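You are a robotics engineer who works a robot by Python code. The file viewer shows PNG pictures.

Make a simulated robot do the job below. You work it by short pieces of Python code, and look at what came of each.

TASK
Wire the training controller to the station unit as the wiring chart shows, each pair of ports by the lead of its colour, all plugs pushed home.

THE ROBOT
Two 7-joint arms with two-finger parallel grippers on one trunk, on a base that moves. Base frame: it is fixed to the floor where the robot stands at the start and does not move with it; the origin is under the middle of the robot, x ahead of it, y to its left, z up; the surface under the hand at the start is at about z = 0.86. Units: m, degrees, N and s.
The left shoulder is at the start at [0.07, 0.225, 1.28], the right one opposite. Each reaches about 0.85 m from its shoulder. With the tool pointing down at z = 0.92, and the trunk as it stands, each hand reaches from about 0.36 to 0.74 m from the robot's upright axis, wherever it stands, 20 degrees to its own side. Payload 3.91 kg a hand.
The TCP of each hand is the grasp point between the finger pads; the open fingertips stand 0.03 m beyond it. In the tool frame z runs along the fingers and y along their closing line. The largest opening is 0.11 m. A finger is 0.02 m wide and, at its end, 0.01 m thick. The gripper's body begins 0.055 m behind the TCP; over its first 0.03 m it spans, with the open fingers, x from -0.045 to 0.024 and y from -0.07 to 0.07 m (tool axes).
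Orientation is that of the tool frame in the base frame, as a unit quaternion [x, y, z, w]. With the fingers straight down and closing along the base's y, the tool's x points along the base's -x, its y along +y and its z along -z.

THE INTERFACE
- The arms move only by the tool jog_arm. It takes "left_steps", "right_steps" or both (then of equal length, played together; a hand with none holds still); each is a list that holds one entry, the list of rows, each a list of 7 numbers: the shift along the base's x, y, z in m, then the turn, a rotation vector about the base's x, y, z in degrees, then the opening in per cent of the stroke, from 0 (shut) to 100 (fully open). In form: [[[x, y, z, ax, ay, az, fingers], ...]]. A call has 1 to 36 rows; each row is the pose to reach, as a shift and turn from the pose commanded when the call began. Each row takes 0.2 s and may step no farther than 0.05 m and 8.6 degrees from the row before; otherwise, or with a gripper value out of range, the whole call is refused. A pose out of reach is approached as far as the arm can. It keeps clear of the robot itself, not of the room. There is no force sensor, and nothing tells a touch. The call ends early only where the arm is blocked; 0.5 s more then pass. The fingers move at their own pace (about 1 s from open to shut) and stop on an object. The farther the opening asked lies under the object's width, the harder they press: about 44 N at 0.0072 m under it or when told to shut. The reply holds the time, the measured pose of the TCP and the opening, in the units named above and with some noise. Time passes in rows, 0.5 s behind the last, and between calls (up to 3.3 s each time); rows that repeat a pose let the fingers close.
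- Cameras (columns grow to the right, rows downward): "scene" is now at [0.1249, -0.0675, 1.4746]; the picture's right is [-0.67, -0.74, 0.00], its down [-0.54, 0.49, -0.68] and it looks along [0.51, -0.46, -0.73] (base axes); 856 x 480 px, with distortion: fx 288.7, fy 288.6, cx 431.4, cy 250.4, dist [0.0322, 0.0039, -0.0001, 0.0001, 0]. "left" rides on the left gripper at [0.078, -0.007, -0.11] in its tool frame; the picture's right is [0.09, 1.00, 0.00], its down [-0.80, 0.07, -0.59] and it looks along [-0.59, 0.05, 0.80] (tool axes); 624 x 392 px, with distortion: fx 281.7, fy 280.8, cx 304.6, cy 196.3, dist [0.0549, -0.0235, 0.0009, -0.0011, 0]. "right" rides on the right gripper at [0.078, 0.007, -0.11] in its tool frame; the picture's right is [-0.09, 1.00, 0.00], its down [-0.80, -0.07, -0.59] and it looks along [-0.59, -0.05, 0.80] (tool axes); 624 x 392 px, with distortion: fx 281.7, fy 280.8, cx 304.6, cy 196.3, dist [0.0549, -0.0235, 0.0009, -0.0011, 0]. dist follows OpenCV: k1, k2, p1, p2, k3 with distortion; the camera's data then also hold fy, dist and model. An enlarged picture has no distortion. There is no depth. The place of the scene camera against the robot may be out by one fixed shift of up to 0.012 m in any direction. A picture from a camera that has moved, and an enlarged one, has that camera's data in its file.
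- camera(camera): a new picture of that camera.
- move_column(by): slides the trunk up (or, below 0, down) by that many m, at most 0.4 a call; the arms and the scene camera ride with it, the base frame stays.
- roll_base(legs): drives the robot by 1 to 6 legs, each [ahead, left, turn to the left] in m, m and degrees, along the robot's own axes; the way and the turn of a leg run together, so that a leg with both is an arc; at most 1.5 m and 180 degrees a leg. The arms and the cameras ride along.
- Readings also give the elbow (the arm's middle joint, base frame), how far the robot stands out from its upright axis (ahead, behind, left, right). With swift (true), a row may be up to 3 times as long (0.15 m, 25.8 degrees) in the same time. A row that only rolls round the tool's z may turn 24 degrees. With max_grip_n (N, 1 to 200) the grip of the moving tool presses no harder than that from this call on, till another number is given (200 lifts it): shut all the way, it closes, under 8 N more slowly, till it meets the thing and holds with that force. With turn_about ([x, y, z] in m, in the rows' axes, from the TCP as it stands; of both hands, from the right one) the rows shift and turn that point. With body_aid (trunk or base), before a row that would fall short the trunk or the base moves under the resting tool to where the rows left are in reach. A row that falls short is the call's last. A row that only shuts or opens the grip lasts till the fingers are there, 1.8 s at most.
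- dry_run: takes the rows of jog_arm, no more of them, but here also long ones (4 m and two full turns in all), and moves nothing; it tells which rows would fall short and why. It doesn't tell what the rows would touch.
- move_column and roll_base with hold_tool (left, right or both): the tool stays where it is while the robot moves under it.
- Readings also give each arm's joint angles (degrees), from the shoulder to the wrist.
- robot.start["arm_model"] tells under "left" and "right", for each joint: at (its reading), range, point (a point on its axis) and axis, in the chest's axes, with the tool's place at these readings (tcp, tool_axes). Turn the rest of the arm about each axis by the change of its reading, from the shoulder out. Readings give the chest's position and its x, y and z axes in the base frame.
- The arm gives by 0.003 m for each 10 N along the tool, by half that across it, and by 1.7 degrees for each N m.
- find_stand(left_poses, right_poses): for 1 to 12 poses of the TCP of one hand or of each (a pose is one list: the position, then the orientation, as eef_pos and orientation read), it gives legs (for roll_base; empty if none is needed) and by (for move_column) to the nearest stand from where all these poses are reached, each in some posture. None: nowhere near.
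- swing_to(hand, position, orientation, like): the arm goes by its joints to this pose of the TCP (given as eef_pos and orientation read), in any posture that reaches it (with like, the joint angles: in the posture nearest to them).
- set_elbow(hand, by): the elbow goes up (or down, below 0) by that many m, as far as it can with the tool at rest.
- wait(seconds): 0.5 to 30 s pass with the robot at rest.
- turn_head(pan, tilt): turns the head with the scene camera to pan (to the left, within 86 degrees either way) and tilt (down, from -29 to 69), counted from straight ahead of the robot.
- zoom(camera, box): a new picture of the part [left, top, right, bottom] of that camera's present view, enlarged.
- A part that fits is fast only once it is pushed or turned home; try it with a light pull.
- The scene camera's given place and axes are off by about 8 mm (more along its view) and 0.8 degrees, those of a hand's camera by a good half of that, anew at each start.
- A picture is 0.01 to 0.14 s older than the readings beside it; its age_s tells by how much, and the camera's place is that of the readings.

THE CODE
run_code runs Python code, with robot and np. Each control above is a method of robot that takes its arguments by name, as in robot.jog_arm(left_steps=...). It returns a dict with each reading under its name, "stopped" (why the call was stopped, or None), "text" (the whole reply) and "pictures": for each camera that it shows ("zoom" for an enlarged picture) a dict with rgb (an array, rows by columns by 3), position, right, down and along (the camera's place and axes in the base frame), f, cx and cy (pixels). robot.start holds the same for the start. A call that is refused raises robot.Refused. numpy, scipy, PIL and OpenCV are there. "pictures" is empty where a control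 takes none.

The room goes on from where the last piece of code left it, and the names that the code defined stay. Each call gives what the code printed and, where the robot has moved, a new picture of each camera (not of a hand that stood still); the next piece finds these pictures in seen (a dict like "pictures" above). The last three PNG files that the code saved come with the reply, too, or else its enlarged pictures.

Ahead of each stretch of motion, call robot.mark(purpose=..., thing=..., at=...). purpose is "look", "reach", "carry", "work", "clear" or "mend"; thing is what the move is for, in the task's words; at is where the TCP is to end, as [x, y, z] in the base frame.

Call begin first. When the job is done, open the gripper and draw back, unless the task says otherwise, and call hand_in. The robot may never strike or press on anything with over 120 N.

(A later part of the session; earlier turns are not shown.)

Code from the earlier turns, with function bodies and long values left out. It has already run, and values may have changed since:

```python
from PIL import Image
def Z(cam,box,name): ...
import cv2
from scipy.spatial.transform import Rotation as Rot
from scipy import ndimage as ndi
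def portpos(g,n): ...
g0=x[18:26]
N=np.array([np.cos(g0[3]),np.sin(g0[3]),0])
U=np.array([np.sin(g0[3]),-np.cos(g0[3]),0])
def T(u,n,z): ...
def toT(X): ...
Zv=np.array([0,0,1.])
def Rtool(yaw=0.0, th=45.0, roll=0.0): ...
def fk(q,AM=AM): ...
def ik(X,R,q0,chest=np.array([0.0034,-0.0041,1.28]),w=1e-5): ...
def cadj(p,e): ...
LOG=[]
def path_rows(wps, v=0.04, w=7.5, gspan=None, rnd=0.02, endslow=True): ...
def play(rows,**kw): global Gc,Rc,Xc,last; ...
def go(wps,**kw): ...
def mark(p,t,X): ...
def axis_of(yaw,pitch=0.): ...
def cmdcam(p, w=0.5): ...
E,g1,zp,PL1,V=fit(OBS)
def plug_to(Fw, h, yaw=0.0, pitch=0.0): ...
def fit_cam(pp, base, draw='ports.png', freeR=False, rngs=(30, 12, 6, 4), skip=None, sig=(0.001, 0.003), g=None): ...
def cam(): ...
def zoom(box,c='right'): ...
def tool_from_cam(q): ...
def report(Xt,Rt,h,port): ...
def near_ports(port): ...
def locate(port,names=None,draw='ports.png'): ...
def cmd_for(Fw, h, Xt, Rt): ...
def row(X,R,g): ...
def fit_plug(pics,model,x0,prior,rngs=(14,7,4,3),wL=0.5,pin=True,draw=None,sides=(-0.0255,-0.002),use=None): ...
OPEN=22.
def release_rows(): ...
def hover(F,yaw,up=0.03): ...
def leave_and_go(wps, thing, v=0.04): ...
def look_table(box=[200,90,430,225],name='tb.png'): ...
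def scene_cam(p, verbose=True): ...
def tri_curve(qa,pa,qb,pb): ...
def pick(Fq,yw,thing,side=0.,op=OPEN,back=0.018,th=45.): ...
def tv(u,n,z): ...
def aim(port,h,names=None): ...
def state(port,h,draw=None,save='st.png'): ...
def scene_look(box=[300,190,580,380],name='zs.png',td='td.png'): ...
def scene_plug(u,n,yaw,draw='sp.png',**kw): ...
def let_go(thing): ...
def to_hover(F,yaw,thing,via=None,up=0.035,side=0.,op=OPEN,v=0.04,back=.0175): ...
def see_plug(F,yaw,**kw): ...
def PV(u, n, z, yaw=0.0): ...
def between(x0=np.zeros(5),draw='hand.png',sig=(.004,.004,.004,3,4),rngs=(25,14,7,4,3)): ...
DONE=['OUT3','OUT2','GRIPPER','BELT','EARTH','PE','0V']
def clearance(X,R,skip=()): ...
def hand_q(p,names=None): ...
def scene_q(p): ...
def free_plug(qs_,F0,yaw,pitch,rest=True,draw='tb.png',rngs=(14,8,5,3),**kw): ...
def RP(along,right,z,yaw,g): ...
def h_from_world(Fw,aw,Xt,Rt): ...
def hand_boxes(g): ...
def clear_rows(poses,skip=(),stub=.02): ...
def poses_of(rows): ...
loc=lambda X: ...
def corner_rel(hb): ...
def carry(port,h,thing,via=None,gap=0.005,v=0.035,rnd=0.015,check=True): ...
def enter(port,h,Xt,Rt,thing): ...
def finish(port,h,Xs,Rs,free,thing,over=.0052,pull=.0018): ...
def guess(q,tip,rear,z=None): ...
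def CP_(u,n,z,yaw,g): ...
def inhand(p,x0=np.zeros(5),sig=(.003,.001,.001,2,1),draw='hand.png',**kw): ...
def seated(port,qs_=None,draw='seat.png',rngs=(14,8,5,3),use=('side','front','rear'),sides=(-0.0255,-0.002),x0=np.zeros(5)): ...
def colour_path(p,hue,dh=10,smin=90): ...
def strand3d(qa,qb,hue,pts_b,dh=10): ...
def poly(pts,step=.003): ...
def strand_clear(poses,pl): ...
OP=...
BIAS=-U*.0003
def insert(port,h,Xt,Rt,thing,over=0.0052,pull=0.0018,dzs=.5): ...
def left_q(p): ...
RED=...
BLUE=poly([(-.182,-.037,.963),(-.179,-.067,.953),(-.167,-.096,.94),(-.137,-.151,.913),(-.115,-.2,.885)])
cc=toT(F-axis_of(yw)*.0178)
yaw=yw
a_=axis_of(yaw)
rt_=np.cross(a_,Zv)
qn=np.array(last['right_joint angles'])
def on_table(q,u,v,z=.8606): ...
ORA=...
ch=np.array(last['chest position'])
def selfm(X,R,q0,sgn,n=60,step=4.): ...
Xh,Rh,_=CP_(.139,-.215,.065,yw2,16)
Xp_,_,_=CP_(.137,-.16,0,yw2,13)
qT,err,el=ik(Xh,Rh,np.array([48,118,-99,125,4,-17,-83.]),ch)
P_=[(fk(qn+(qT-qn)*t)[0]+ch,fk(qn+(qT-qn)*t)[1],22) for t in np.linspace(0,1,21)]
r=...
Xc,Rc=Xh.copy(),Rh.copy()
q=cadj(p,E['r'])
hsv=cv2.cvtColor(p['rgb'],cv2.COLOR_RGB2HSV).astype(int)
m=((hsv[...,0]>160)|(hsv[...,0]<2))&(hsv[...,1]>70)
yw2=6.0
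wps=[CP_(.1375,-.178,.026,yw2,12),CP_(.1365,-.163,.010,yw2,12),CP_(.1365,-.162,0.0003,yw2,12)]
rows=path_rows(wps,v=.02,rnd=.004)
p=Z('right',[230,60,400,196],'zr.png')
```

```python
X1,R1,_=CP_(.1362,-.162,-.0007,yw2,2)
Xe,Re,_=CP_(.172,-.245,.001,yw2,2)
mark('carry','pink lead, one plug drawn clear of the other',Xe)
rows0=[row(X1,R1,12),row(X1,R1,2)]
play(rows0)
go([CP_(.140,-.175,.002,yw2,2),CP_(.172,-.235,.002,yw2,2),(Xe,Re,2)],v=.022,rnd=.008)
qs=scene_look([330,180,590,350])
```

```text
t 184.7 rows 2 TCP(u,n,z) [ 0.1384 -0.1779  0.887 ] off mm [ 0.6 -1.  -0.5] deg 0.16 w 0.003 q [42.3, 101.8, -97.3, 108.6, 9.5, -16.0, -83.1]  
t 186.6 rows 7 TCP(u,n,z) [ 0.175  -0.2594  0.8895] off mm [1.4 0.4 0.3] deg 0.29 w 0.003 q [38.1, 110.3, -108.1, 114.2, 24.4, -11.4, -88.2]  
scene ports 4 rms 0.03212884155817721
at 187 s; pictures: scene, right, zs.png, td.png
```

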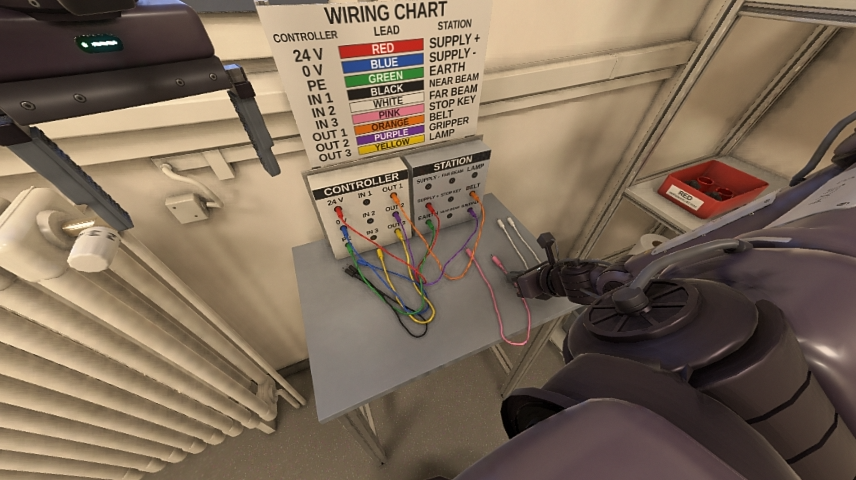

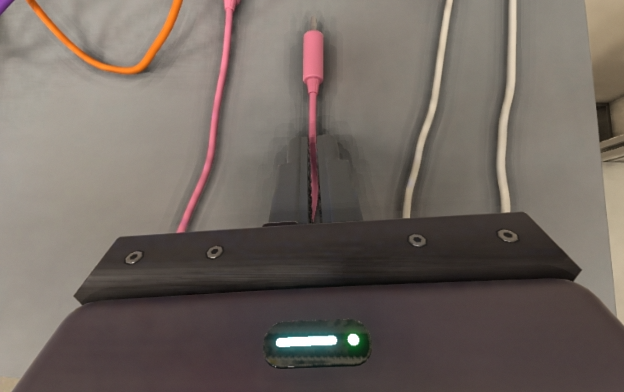

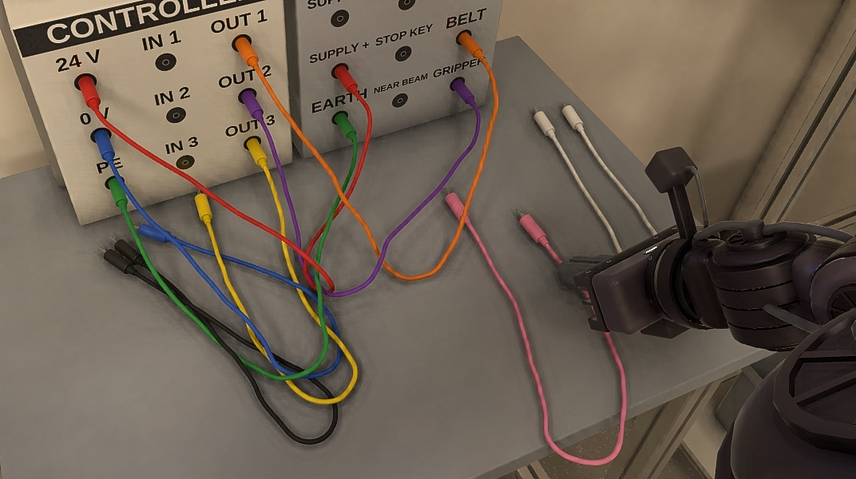

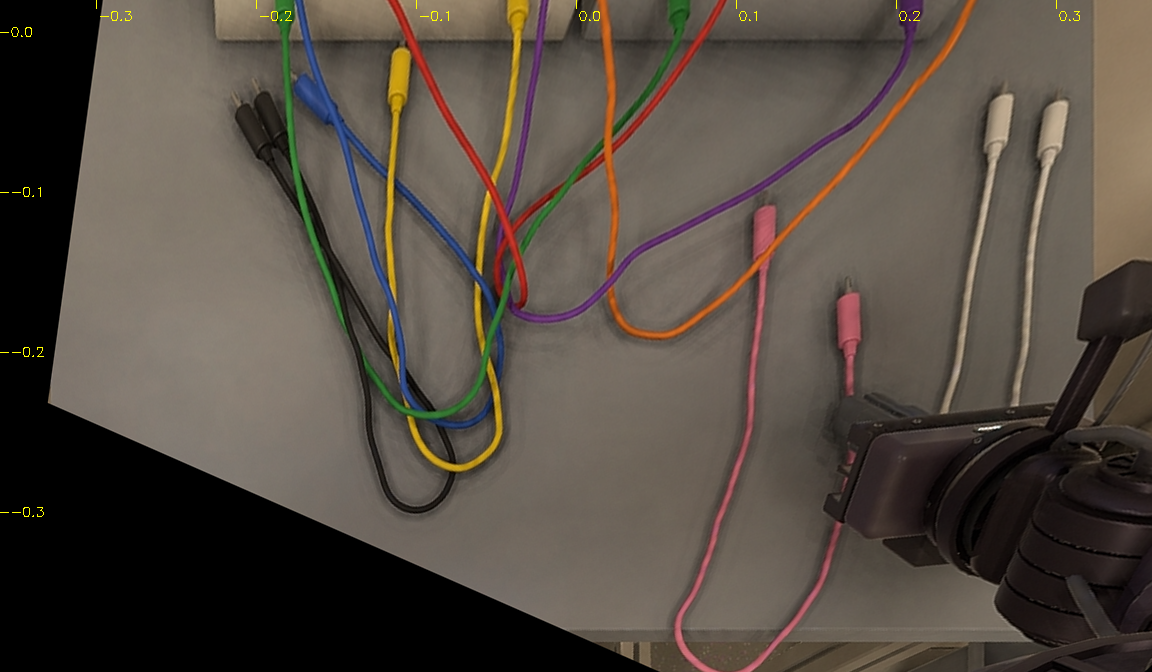

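```python
print(yaw,cc,a_,rt_)
wps=[CP_(.172,-.247,.022,yw2,12),CP_(.14,-.24,.06,4,8),CP_(0.0,-.215,.08,0,0),CP_(-.085,-.19,.08,-4,0),OP(.112,.008,.062,0),OP(.10,.010,.04,0),OP(.085,.008,.02,0),OP(.06,.003,.016,4)]
rows=[row(Xc,Rc,12)]+path_rows(wps,v=.035,rnd=.012)
rows[1][6]=12.;print(len(rows))
for i,(X,R,g) in enumerate(poses_of(rows)): print(i,toT(X+R@[-.0095,0,.0306]).round(3),round(g),strand_clear([(X,R,g)],RED),'|',strand_clear([(X,R,g)],BLUE),'|',strand_clear([(X,R,g)],ORA))
print(robot.dry_run(right_steps=[rows])['text'])
```

```text
-5.38212575167941 [-0.111 -0.033  0.865] [ 0.9081 -0.4188  0.    ] [-0.4188 -0.9081  0.    ]
18
0 [ 0.172 -0.245  0.861] 12 182.7 mm (body row 0 at 252 mm) | 245.2 mm (body row 0 at 192 mm) | 87.5 mm (L0 row 0 at 309 mm)
1 [ 0.172 -0.246  0.872] 12 186.9 mm (body row 0 at 252 mm) | 248.4 mm (body row 0 at 192 mm) | 87.5 mm (L0 row 0 at 312 mm)
2 [ 0.165 -0.246  0.89 ] 11 187.9 mm (body row 0 at 252 mm) | 247.5 mm (body row 0 at 192 mm) | 84.6 mm (L0 row 0 at 318 mm)
3 [ 0.148 -0.242  0.911] 9 173.8 mm (L0 row 0 at 252 mm) | 238.6 mm (body row 0 at 192 mm) | 79.0 mm (L0 row 0 at 324 mm)
4 [ 0.123 -0.237  0.922] 7 151.9 mm (L0 row 0 at 252 mm) | 220.8 mm (body row 0 at 192 mm) | 74.7 mm (L0 row 0 at 321 mm)
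5 [ 0.093 -0.232  0.926] 5 125.4 mm (L0 row 0 at 252 mm) | 197.6 mm (body row 0 at 192 mm) | 71.7 mm (R0 row 0 at 327 mm)
6 [ 0.064 -0.226  0.931] 4 100.0 mm (L0 row 0 at 252 mm) | 170.3 mm (L0 row 0 at 192 mm) | 73.1 mm (R0 row 0 at 309 mm)
7 [ 0.035 -0.221  0.935] 2 77.1 mm (L0 row 0 at 252 mm) | 143.0 mm (L0 row 0 at 192 mm) | 77.8 mm (R0 row 0 at 258 mm)
8 [ 0.006 -0.216  0.939] 0 60.0 mm (L0 row 0 at 246 mm) | 117.1 mm (L0 row 0 at 192 mm) | 78.0 mm (R0 row 0 at 204 mm)
9 [-0.023 -0.208  0.94 ] 0 44.9 mm (L0 row 0 at 228 mm) | 91.9 mm (L0 row 0 at 192 mm) | 73.7 mm (R0 row 0 at 153 mm)
10 [-0.052 -0.2    0.94 ] 0 38.4 mm (L0 row 0 at 225 mm) | 69.5 mm (L0 row 0 at 186 mm) | 75.0 mm (R0 row 0 at 141 mm)
11 [-0.08  -0.191  0.939] 0 34.8 mm (R0 row 0 at 222 mm) | 49.8 mm (L0 row 0 at 168 mm) | 84.2 mm (R0 row 0 at 129 mm)
12 [-0.098 -0.17   0.932] 0 22.8 mm (R0 row 0 at 189 mm) | 29.2 mm (L0 row 0 at 147 mm) | 84.7 mm (R0 row 0 at 120 mm)
13 [-0.111 -0.147  0.92 ] 0 7.6 mm (R0 row 0 at 162 mm) | 10.9 mm (L0 row 0 at 132 mm) | 87.2 mm (R1 row 0 at 99 mm)
14 [-0.111 -0.131  0.897] 0 3.9 mm (R1 row 0 at 171 mm) | -0.0 mm (L1 row 0 at 132 mm) | 78.4 mm (body row 0 at 108 mm)
15 [-0.112 -0.115  0.881] 0 5.3 mm (R1 row 0 at 168 mm) | -1.8 mm (L1 row 0 at 132 mm) | 61.1 mm (body row 0 at 111 mm)
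16 [-0.113 -0.1    0.877] 3 2.3 mm (R1 row 0 at 159 mm) | -0.4 mm (L1 row 0 at 123 mm) | 50.3 mm (body row 0 at 105 mm)
17 [-0.114 -0.093  0.876] 4 0.2 mm (R1 row 0 at 156 mm) | 0.8 mm (L1 row 0 at 120 mm) | 45.6 mm (body row 0 at 102 mm)
every row is in reach
at 188 s; pictures: scene
```

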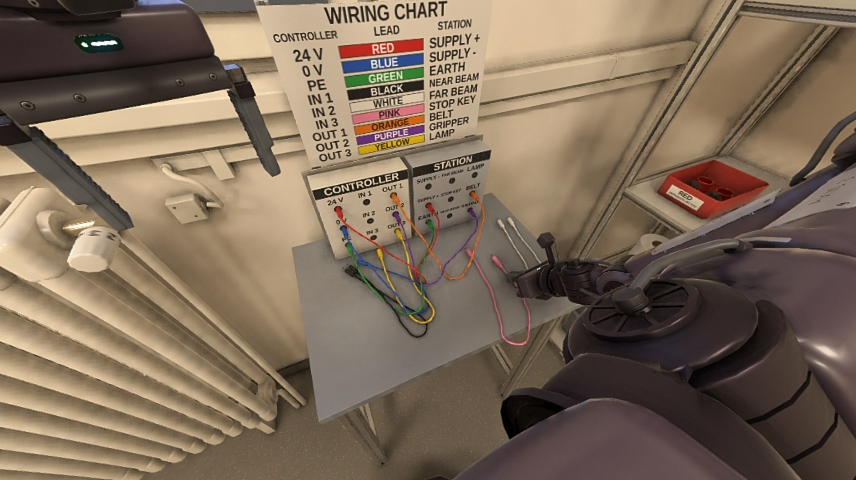

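```python
mark('clear','pink lead',Xc+Zv*.02);play([row(Xc,Rc,12)])
mark('reach','yellow lead, loose plug',OP(.0,0,0)[0])
rows=path_rows(wps,v=.035,rnd=.012);rows[0][6]=12.
play(rows)
Fy=T(-.1094,-.0152,.8646)
Fq,yw=see_plug(Fy,yaw)
qs=scene_look([330,180,590,350],td=None)
```

```text
t 188.6 rows 1 TCP(u,n,z) [ 0.175  -0.2597  0.8894] off mm [1.4 0.1 0.2] deg 0.48 w 0.0132 q [38.0, 110.3, -108.2, 114.1, 24.4, -11.2, -88.2]  
t 192.6 rows 17 TCP(u,n,z) [-0.1141 -0.1073  0.9048] off mm [1.  0.5 0.6] deg 0.19 w 0.0039 q [57.3, 63.7, -85.8, 107.2, -33.6, -57.5, -50.1]  
plug [-0.1094 -0.0139  0.8642] -5.44 med 0.15 inl 78/81
scene ports 5 rms 0.03442938762445492
at 193 s; pictures: scene, right, tb.png, zs.png
```

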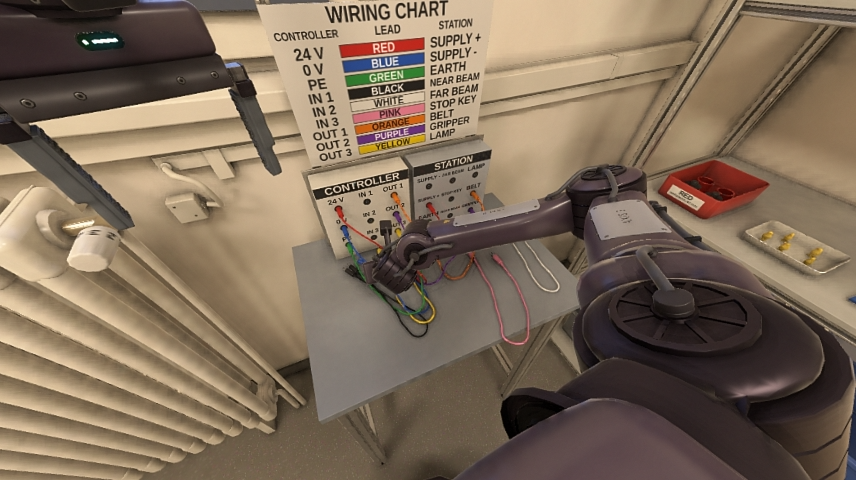

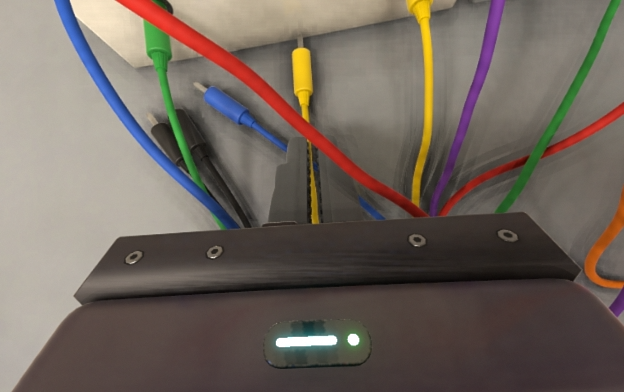

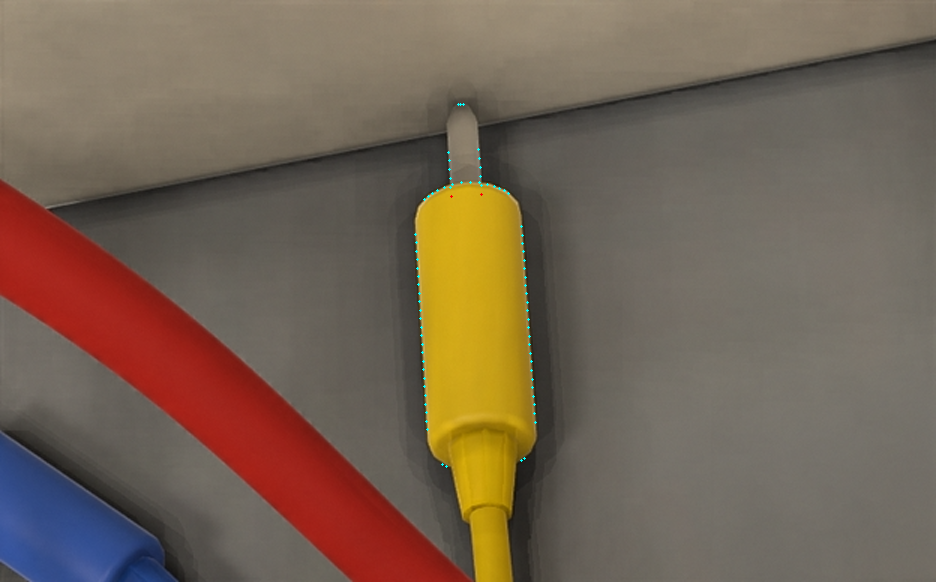

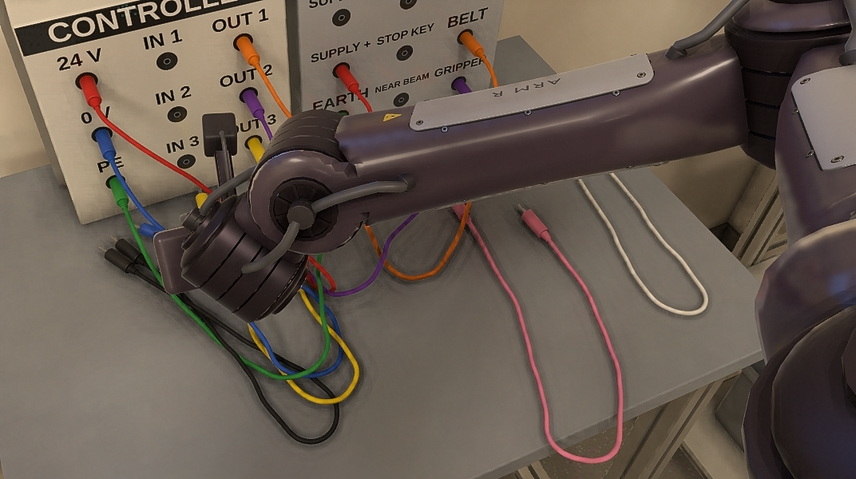

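```python
Fq=T(-.1094,-.0143,.8646);yaw=-5.4;a_=axis_of(yaw);rt_=np.cross(a_,Zv);cc=toT(Fq-a_*.018)
wps=[OP(.04,.001,.016,19),OP(.012,0,.014,19),OP(.001,0,.006,19),OP(0,0,0,19)]
rows=path_rows(wps,v=.016,rnd=.003)
for r_ in rows: r_[6]=max(r_[6],12) 
for r_ in rows[1:]: r_[6]=19
b=clear_rows(poses_of(rows));print(strand_clear(poses_of(rows),RED))
play(rows)
hb=between()
corner_rel(hb)
```

```text
clear: 0V-stub 12 (body,row 5), panel 16 (L0,row 6), OUT2-stub 22 (body,row 5), 0V 28 (body,row 5), OUT1 29 (cam,row 6)
-32.9 mm (body row 6 at 150 mm)
t 194.4 rows 7 TCP(u,n,z) [-0.1135 -0.0475  0.8889] off mm [-1.  -0.5  0.7] deg 0.05 w 0.0212 q [58.8, 58.0, -86.1, 93.5, -29.3, -50.5, -56.7]  
between: fwd 0.63 right -0.11 up -0.32 mm pitch -5.70 yaw 0.06 med 0.09 inl 81/81
low corner along -18.1 up -6.5
front corner along -5.9 up 8.4
at 194 s; pictures: scene, right, hand.png
```

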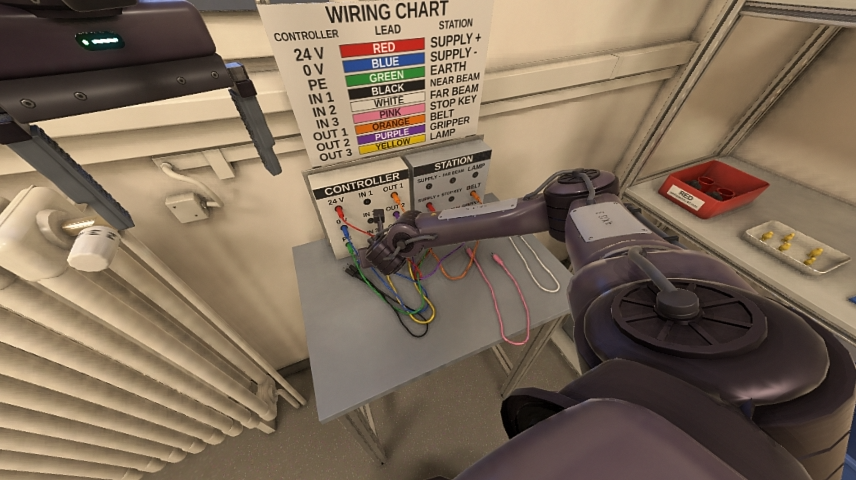

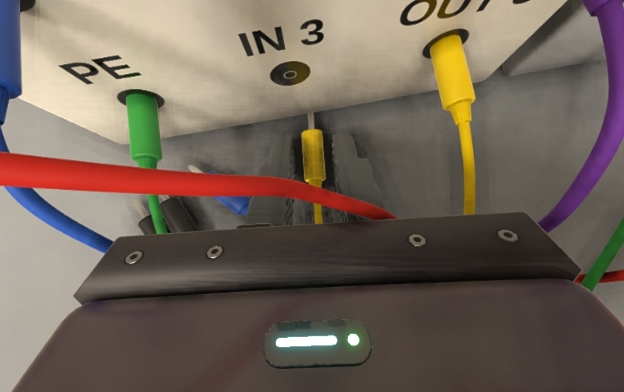

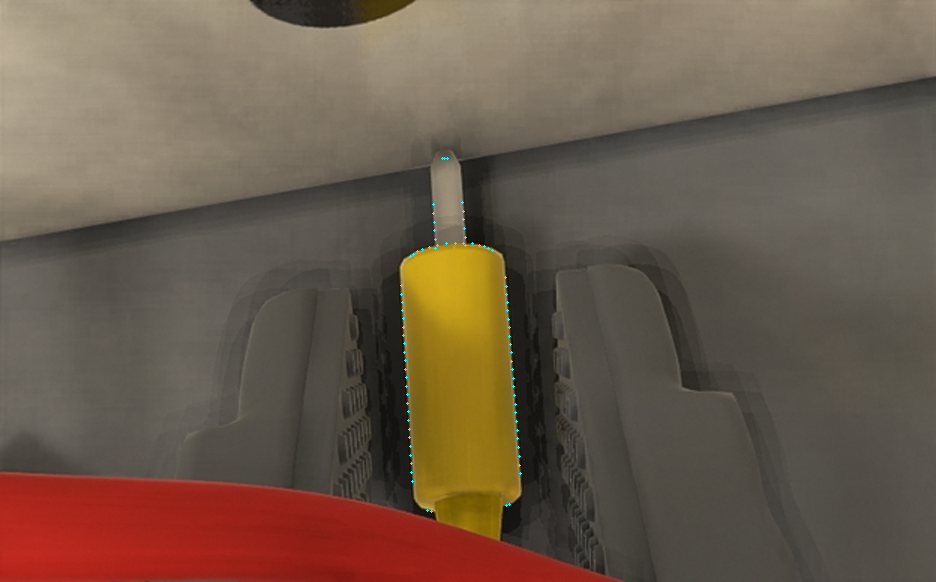

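```python
play([row(Xc,Rc,0)])
mark('carry','yellow lead to LAMP',plug_to(portpos(g0,'LAMP'),np.zeros(5))[0])
wps=[OP(.008,0,.006,0),OP(.04,.001,.016,0),OP(.085,.008,.022,0),OP(.105,.012,.04,0)]
go(wps,v=.025,rnd=.006)
h=inhand(zoom([230,80,400,196]),sig=(.003,.001,.0006,1.5,1.5),rngs=(25,14,7,4,3));corner_rel(h)
qs=scene_look([330,180,590,350],td=None)
```

```text
t 195.2 rows 1 TCP(u,n,z) [-0.1133 -0.0475  0.8888] off mm [-0.8 -0.4  0.6] deg 0.22 w 0.0105 q [58.8, 58.0, -86.0, 93.4, -29.5, -50.4, -56.6]  
t 197.2 rows 7 TCP(u,n,z) [-0.109  -0.1538  0.9292] off mm [ 1.5 -1.   1. ] deg 0.27 w 0.0105 q [54.4, 68.5, -81.6, 118.0, -41.5, -62.2, -43.1]  
in hand: fwd 0.94 right -0.18 up -0.19 mm pitch -0.01 yaw 0.19 med 0.09 inl 81/81 sd [0.0967 0.0172 0.2377 0.3988 0.2985]
low corner along -18.9 up -4.8
front corner along -5.4 up 8.8
scene ports 5 rms 0.03612772755257107
at 197 s; pictures: scene, right, hand.png, zs.png
```

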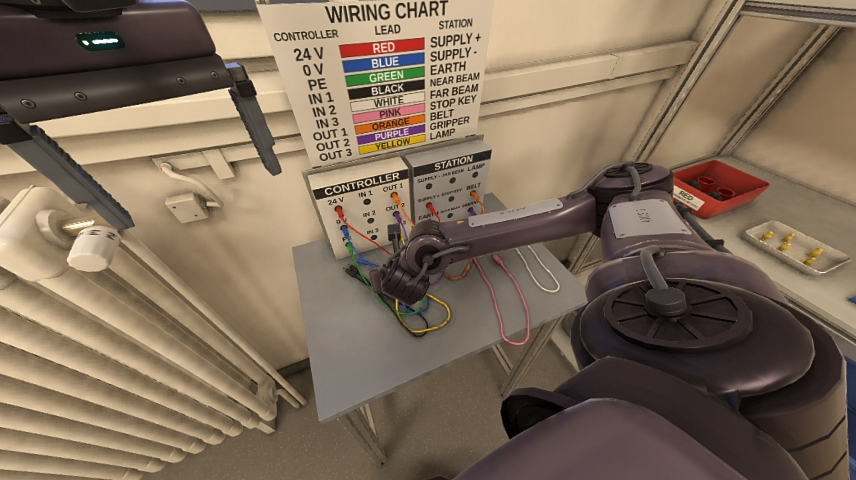

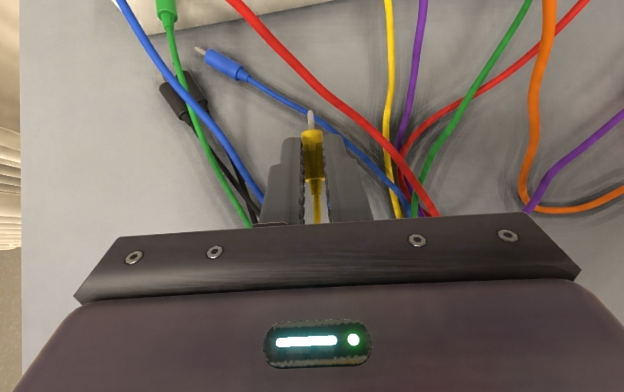

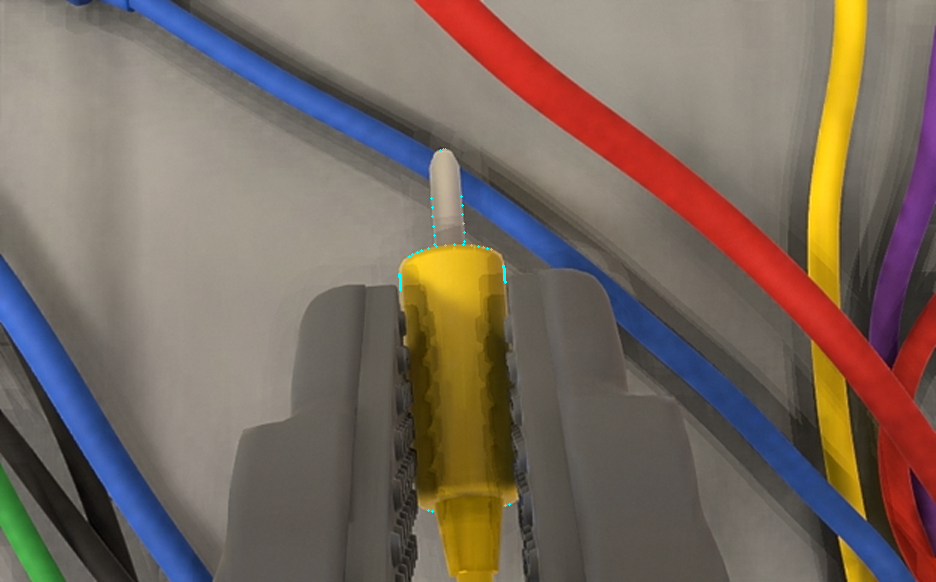

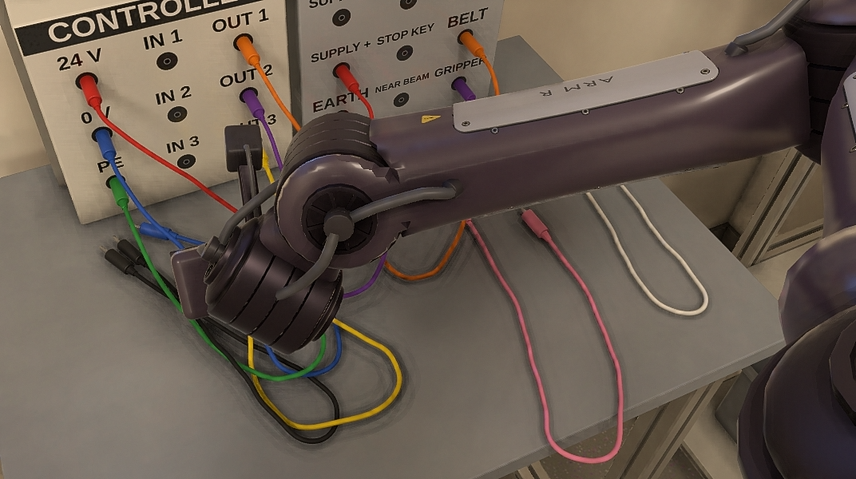

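```python
wps=[(*PV(-.098,-.14,.928,-4),0),(*PV(-.075,-.152,.958,-3),0),(*PV(0,-.15,.972,-2),0),(*PV(.085,-.125,.99,0),0)]
rows=path_rows(wps,v=.03,rnd=.012)
pp=poses_of(rows);print(strand_clear(pp,RED),strand_clear(pp,ORA));print(robot.dry_run(right_steps=[rows])['text'])
play(rows)
qs=scene_look([330,180,590,350])
```

```text
7.1 mm (R0 row 0 at 171 mm) 52.4 mm (R0 row 5 at 114 mm)
every row is in reach
t 200.1 rows 12 TCP(u,n,z) [ 0.0844 -0.1592  1.0146] off mm [-0.7 -0.3  0.9] deg 0.16 w 0.0105 q [55.8, 110.8, -81.9, 125.8, -22.5, -26.9, -67.3]  
scene ports 5 rms 0.030943440423598225
at 200 s; pictures: scene, right, zs.png, td.png
```

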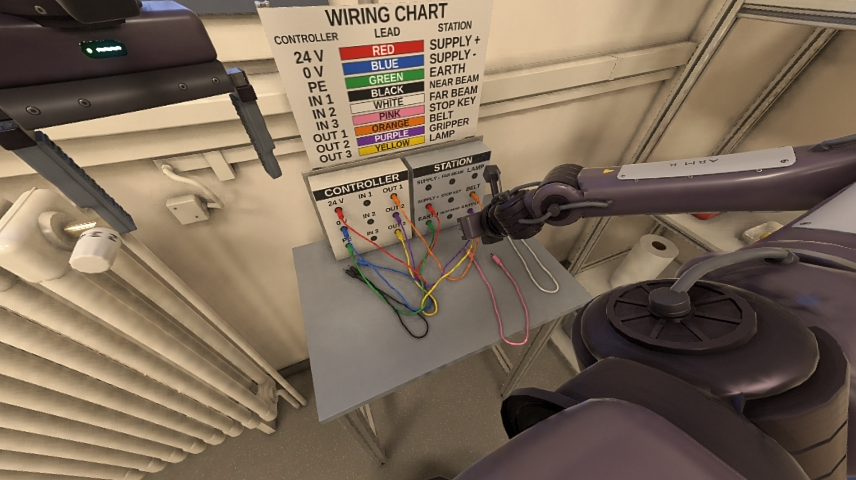

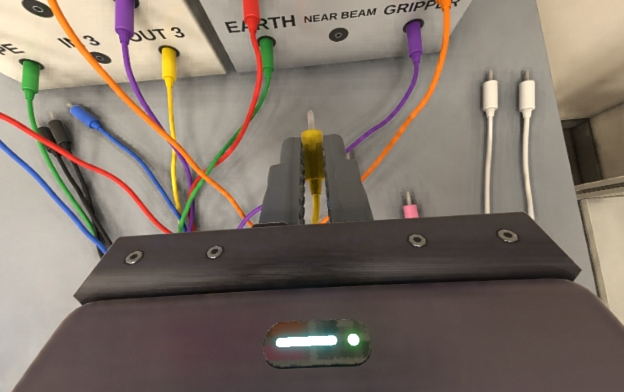

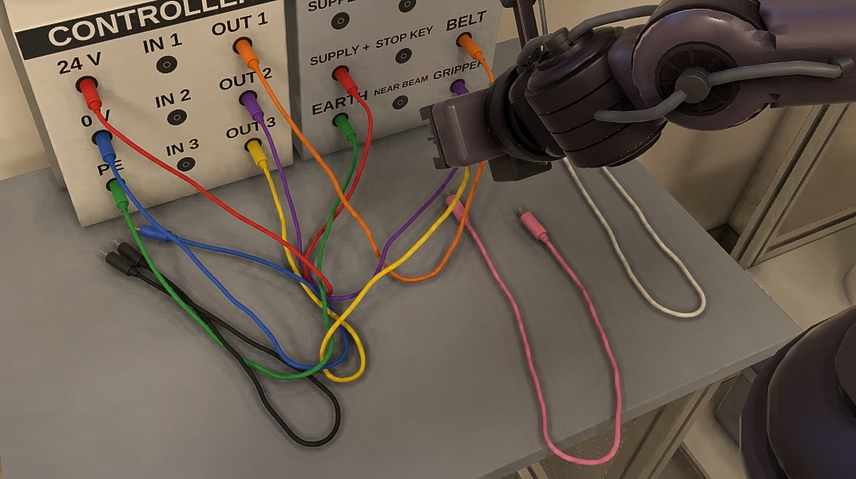

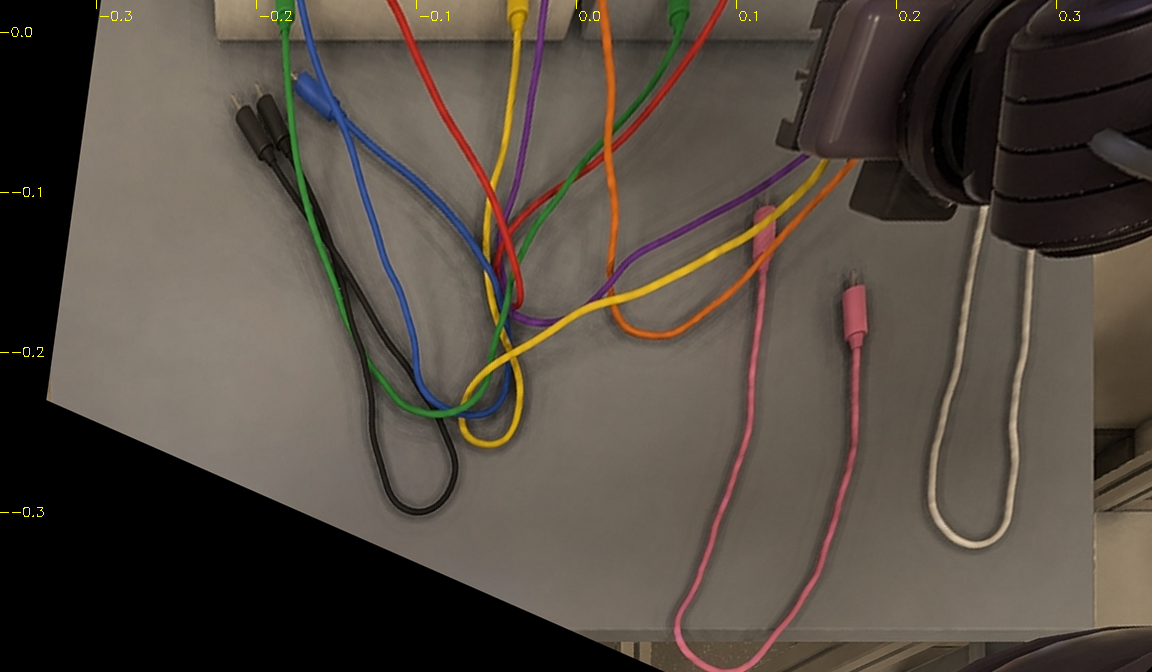

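```python
print(BIAS);BIAS=-U*.001
Xt,Rt,h=carry('LAMP',h,'yellow lead to LAMP',via=[PV(.16,-.075,1.017,0)],v=.025)
qs=scene_look([330,180,590,350],td=None)
```

```text
[ 0.0001  0.0003 -0.    ]
clear: panel 24 (L0,row 9), BELT 51 (R0,row 9), BELT-stub 53 (R0,row 5), SUP+-stub 84 (L0,row 0), SUP+ 98 (L0,row 0)
t 202.8 rows 11 TCP(u,n,z) [ 0.1821 -0.0511  1.0458] off mm [-0.5  1.6 -1. ] deg 0.16 w 0.0105 q [55.9, 101.6, -71.3, 97.2, -31.0, -8.6, -74.7]  
ports: FAR 48 0.07; LAMP 48 0.18; STOP 48 0.06; BELT 0 -1.00; dx [ 1.3569 -0.1292 -0.5511] [-0.0439 -0.0632 -0.0191] R 9.073093942545245
in hand: fwd 0.91 right -0.16 up -0.19 mm pitch -0.17 yaw 0.65 med 0.11 inl 81/81 sd [0.0532 0.0213 0.1091 0.3803 0.3729]
tip-port (u,n,z) [ 0.21 -5.07 -0.29] face-port [  0.31 -18.92  -0.23] yaw 0.44 pitch -0.22
true-cmd [ 1.327  -0.0133 -0.1975] [ 0.1282  0.0167 -0.0252]
scene ports 4 rms 0.03860917244034048
at 203 s; pictures: scene, right, ports.png, hand.png, zs.png
```

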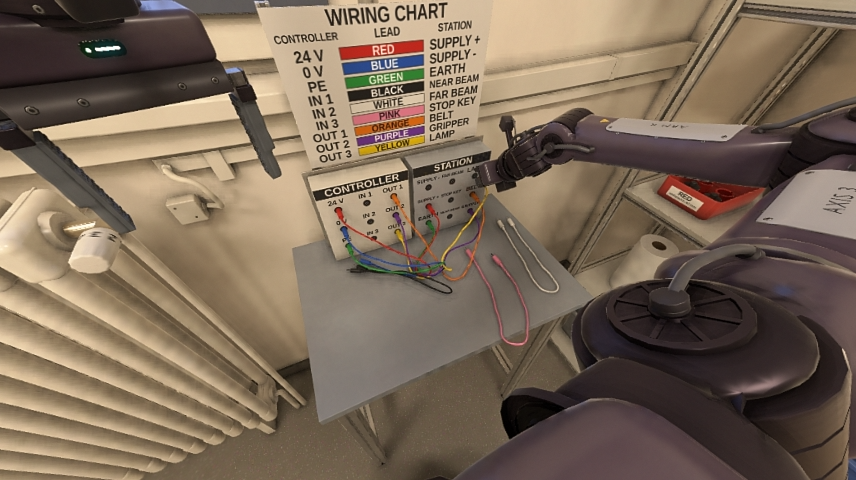

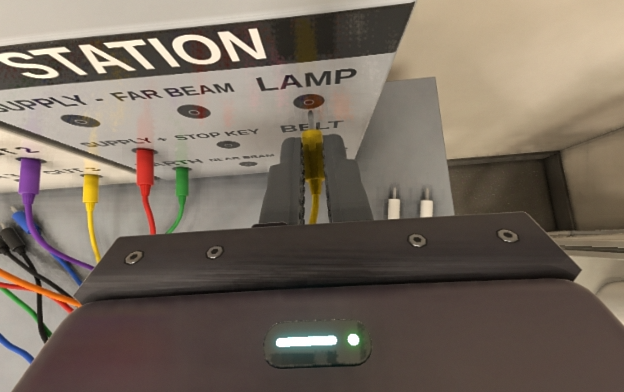

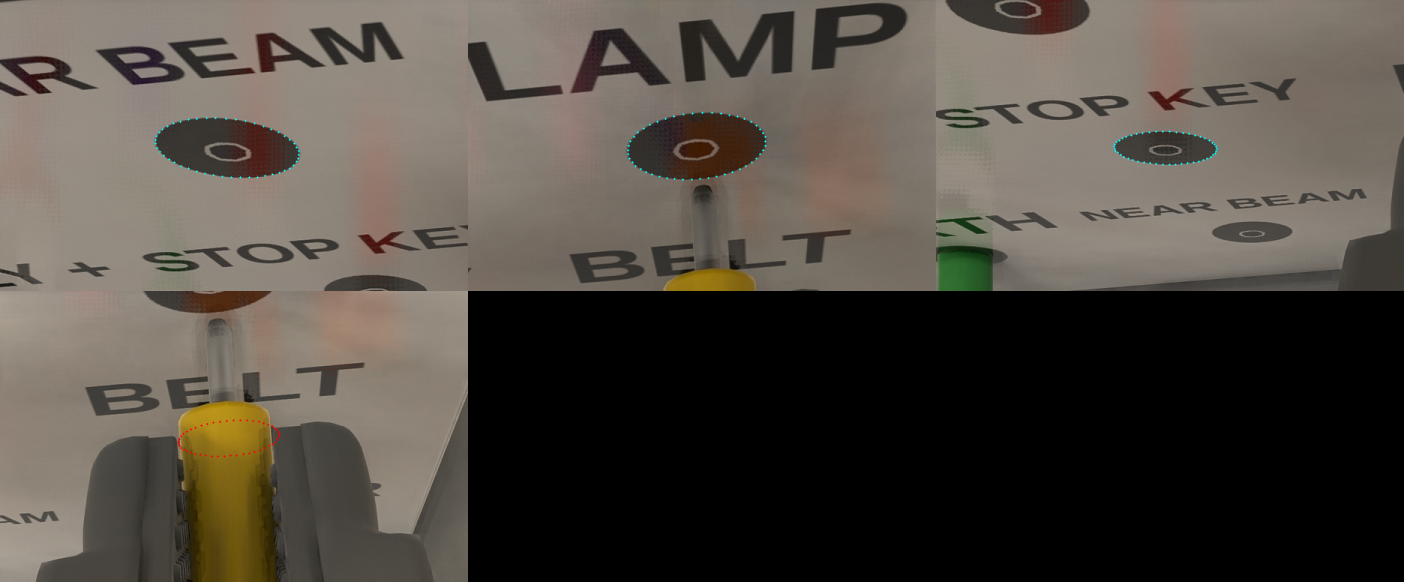

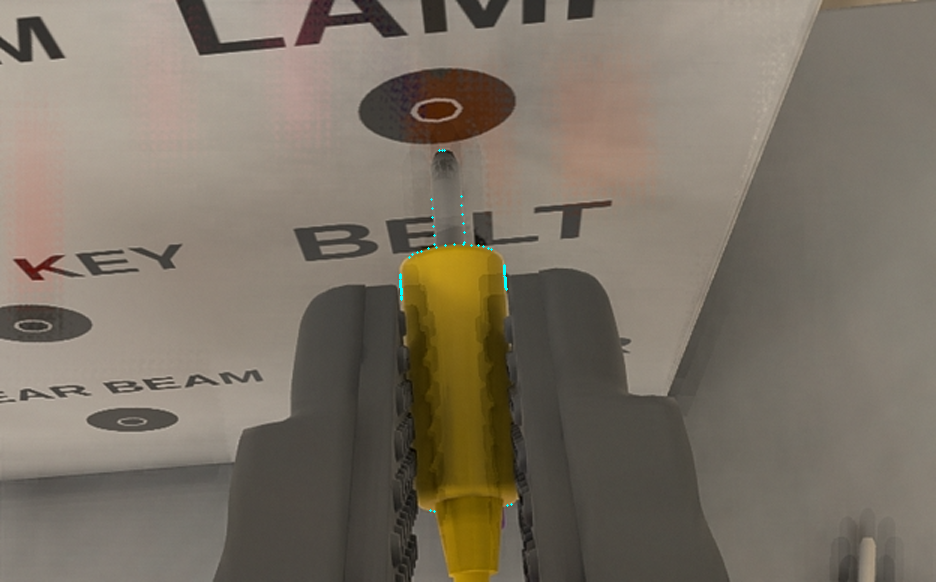

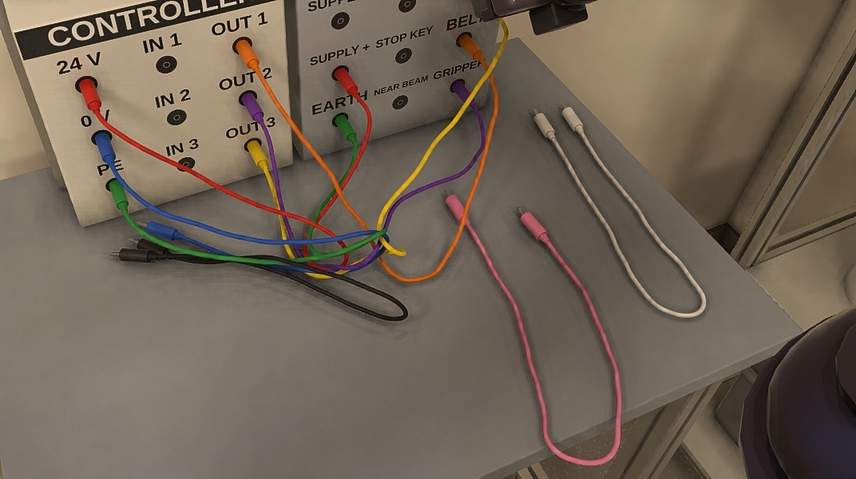

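```python
ok=insert('LAMP',h,Xt,Rt,'yellow lead');print(ok,DONE)
qs=scene_look([330,180,520,320])
```

```text
t 204.6 rows 8 TCP(u,n,z) [ 0.1815 -0.0331  1.0478] off mm [-0.4 -4.5  1.5] deg 0.46 w 0.0105 q [56.1, 97.3, -69.2, 92.2, -33.5, -8.8, -76.2]  
ports: FAR 48 0.08; LAMP 31 0.18; STOP 48 0.04; BELT 0 -1.00; dx [ 1.4746  1.9516 -1.4979] [-0.1983 -0.0109 -0.0896] R 9.072655476256848
in hand: fwd 0.71 right -0.14 up -0.21 mm pitch -0.09 yaw 0.33 med 0.08 inl 66/81 sd [0.0538 0.0272 0.0958 0.295  0.4903]
tip-port (u,n,z) [-0.16 13.49  0.75] face-port [-0.2  -0.36  0.8 ] yaw -0.14 pitch -0.21
true-cmd [ 1.1915 -5.2494  1.3903]
PUSH gap 0.36 mm, deflection 5.24 mm
t 205.2 rows 2 TCP(u,n,z) [ 0.1813 -0.0333  1.0475] off mm [-0.6  2.4  0.3] deg 0.25 w 0.0105 q [55.9, 98.5, -69.6, 93.8, -32.4, -9.2, -75.5]  
ports: FAR 48 0.07; LAMP 30 0.20; STOP 48 0.05; BELT 0 -1.00; dx [ 1.0897 -0.8808 -0.4188] [-0.0118 -0.0363 -0.0192] R 9.073110045771104
in hand: fwd 0.73 right -0.13 up -0.20 mm pitch -0.10 yaw 0.43 med 0.10 inl 66/81 sd [0.0529 0.0274 0.0957 0.2946 0.4866]
tip-port (u,n,z) [-0.17 13.5   0.86] face-port [-0.21 -0.35  0.81] yaw -0.18 pitch 0.20
true-cmd [1.0946 1.5591 0.2401]
PULL gap 0.35 mm, deflection 1.57 mm
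True ['OUT3', 'OUT2', 'GRIPPER', 'BELT', 'EARTH', 'PE', '0V', '24V', 'SUP+', 'OUT1', 'LAMP']
scene ports 4 rms 0.0350118938250028
at 205 s; pictures: scene, right, st1.png, zs.png, td.png
```

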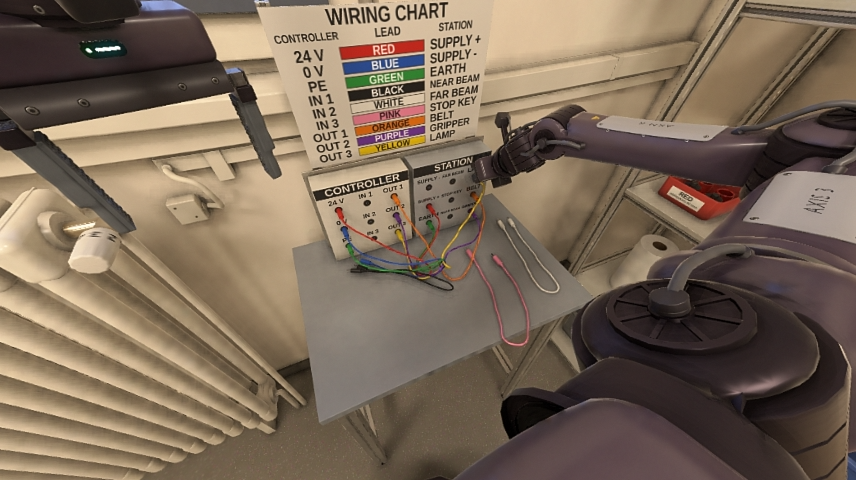

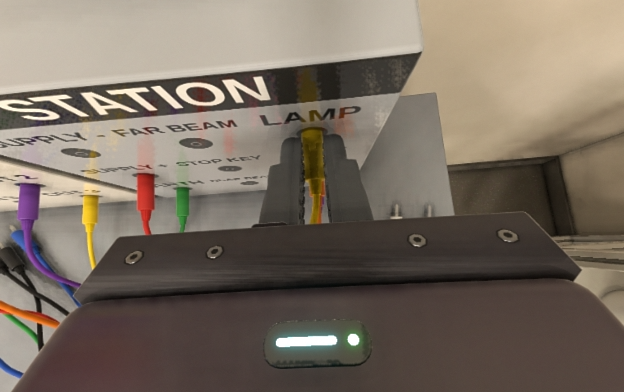

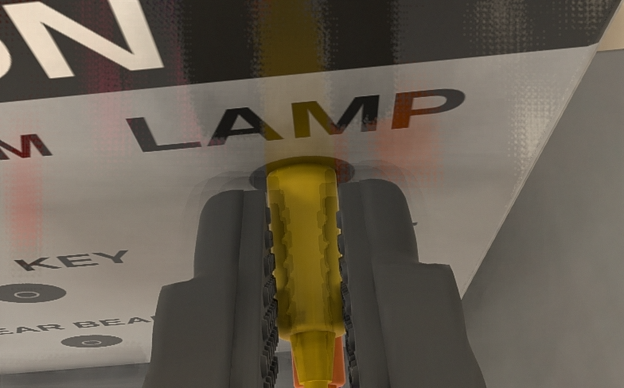

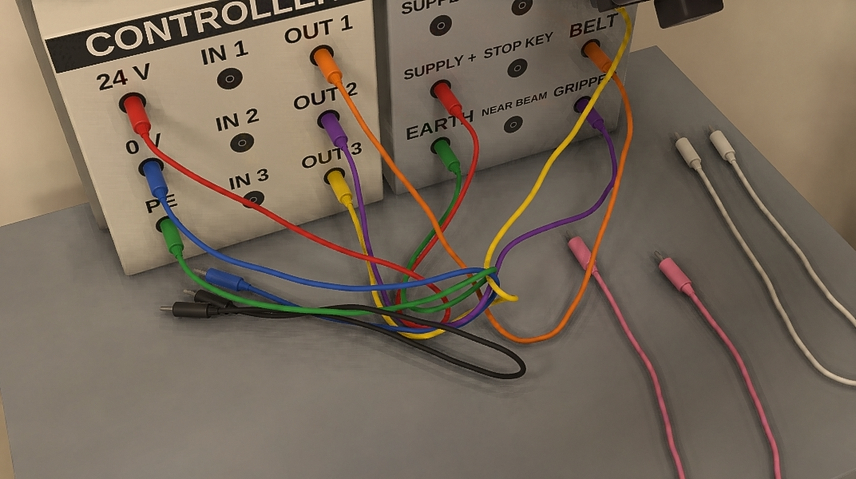

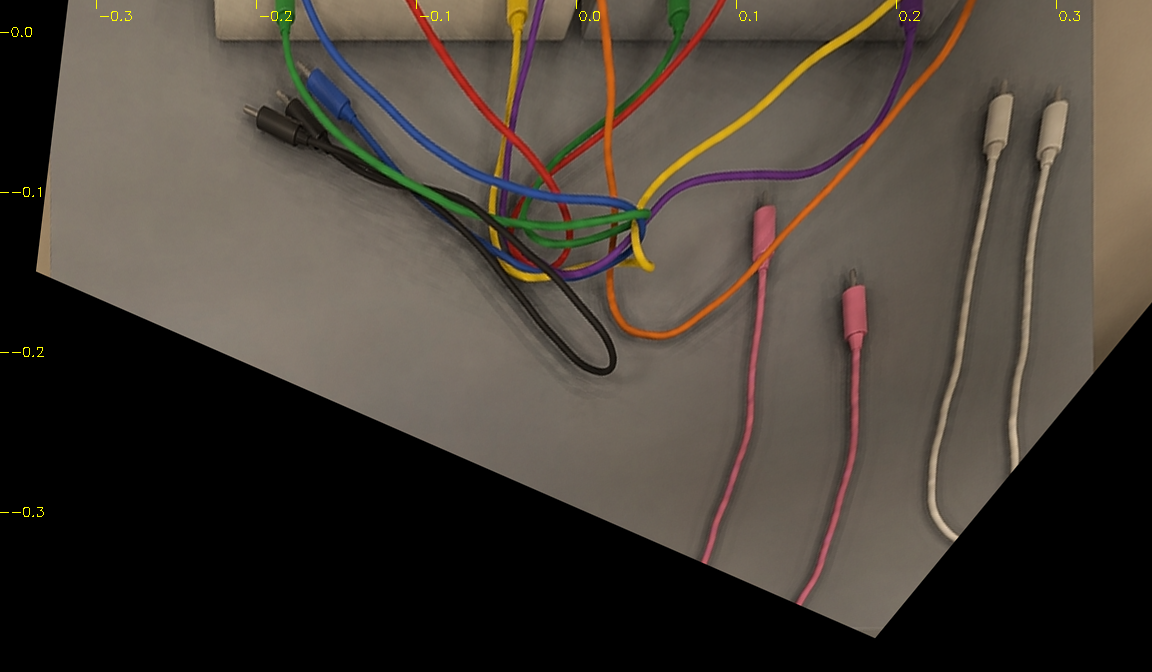

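```python
pA=Z('scene',[338,235,418,290],'za.png');pB=Z('scene',[395,240,470,298],'zb.png')
pC=Z('right',[0,190,150,392],'zc.png')
```

```text
at 205 s; pictures: za.png, zb.png, zc.png
```

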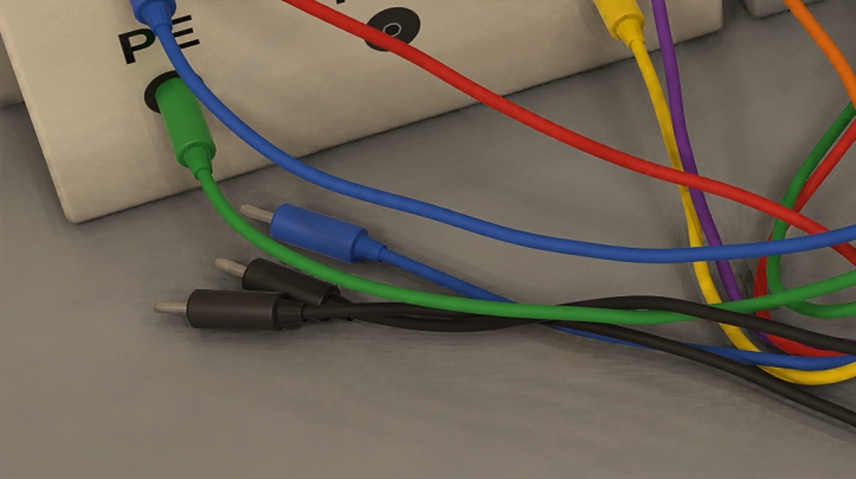

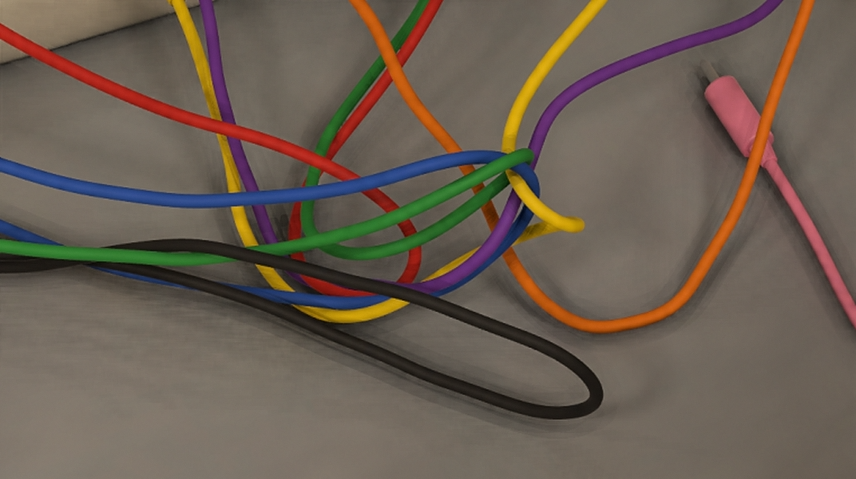

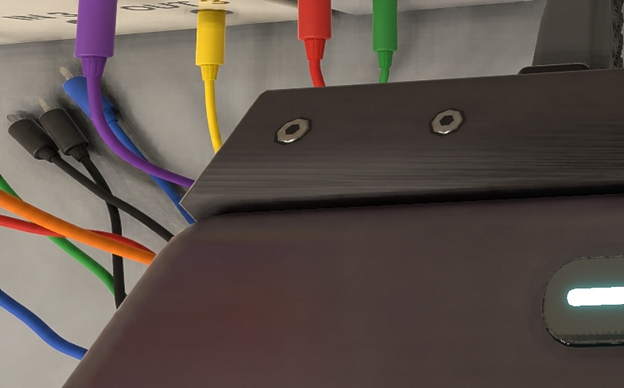

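```python
let_go('yellow lead')
wps=[(Xc-N*.028+Zv*.026,Rc,OPEN),(T(.15,-.13,1.07),Rtool(2),20),(T(.03,-.195,1.03),Rtool(8),16),(T(-.10,-.205,.985),Rtool(12),14)]
rows=path_rows(wps,v=.035,rnd=.015);print(robot.dry_run(right_steps=[rows])['text'])
SA=scene_cam(zoom([335,195,477,300],'scene'));Image.fromarray(SA['rgb']).save('sa.png')
mark('reach','black and blue leads, loose plugs',T(-.13,-.12,.89))
play(rows)
HA=cmdcam(cam());Image.fromarray(HA['rgb']).resize((1248,784),Image.LANCZOS).save('r.png')
```

```text
t 206.3 rows 1 TCP(u,n,z) [ 0.1826 -0.0353  1.0478] off mm [ 0.6 -0.6  0.6] deg 0.22 w 0.0245 q [55.8, 98.4, -69.5, 93.6, -32.6, -9.1, -75.6]  
every row is in reach
scene ports 3 rms 0.03240561161398294
t 210.0 rows 16 TCP(u,n,z) [-0.1008 -0.2053  0.9847] off mm [-0.8 -0.3 -0.3] deg 0.4 w 0.0156 q [53.2, 87.6, -80.8, 134.8, -27.8, -49.4, -65.1]
at 210 s; pictures: scene, right, sa.png, r.png
```

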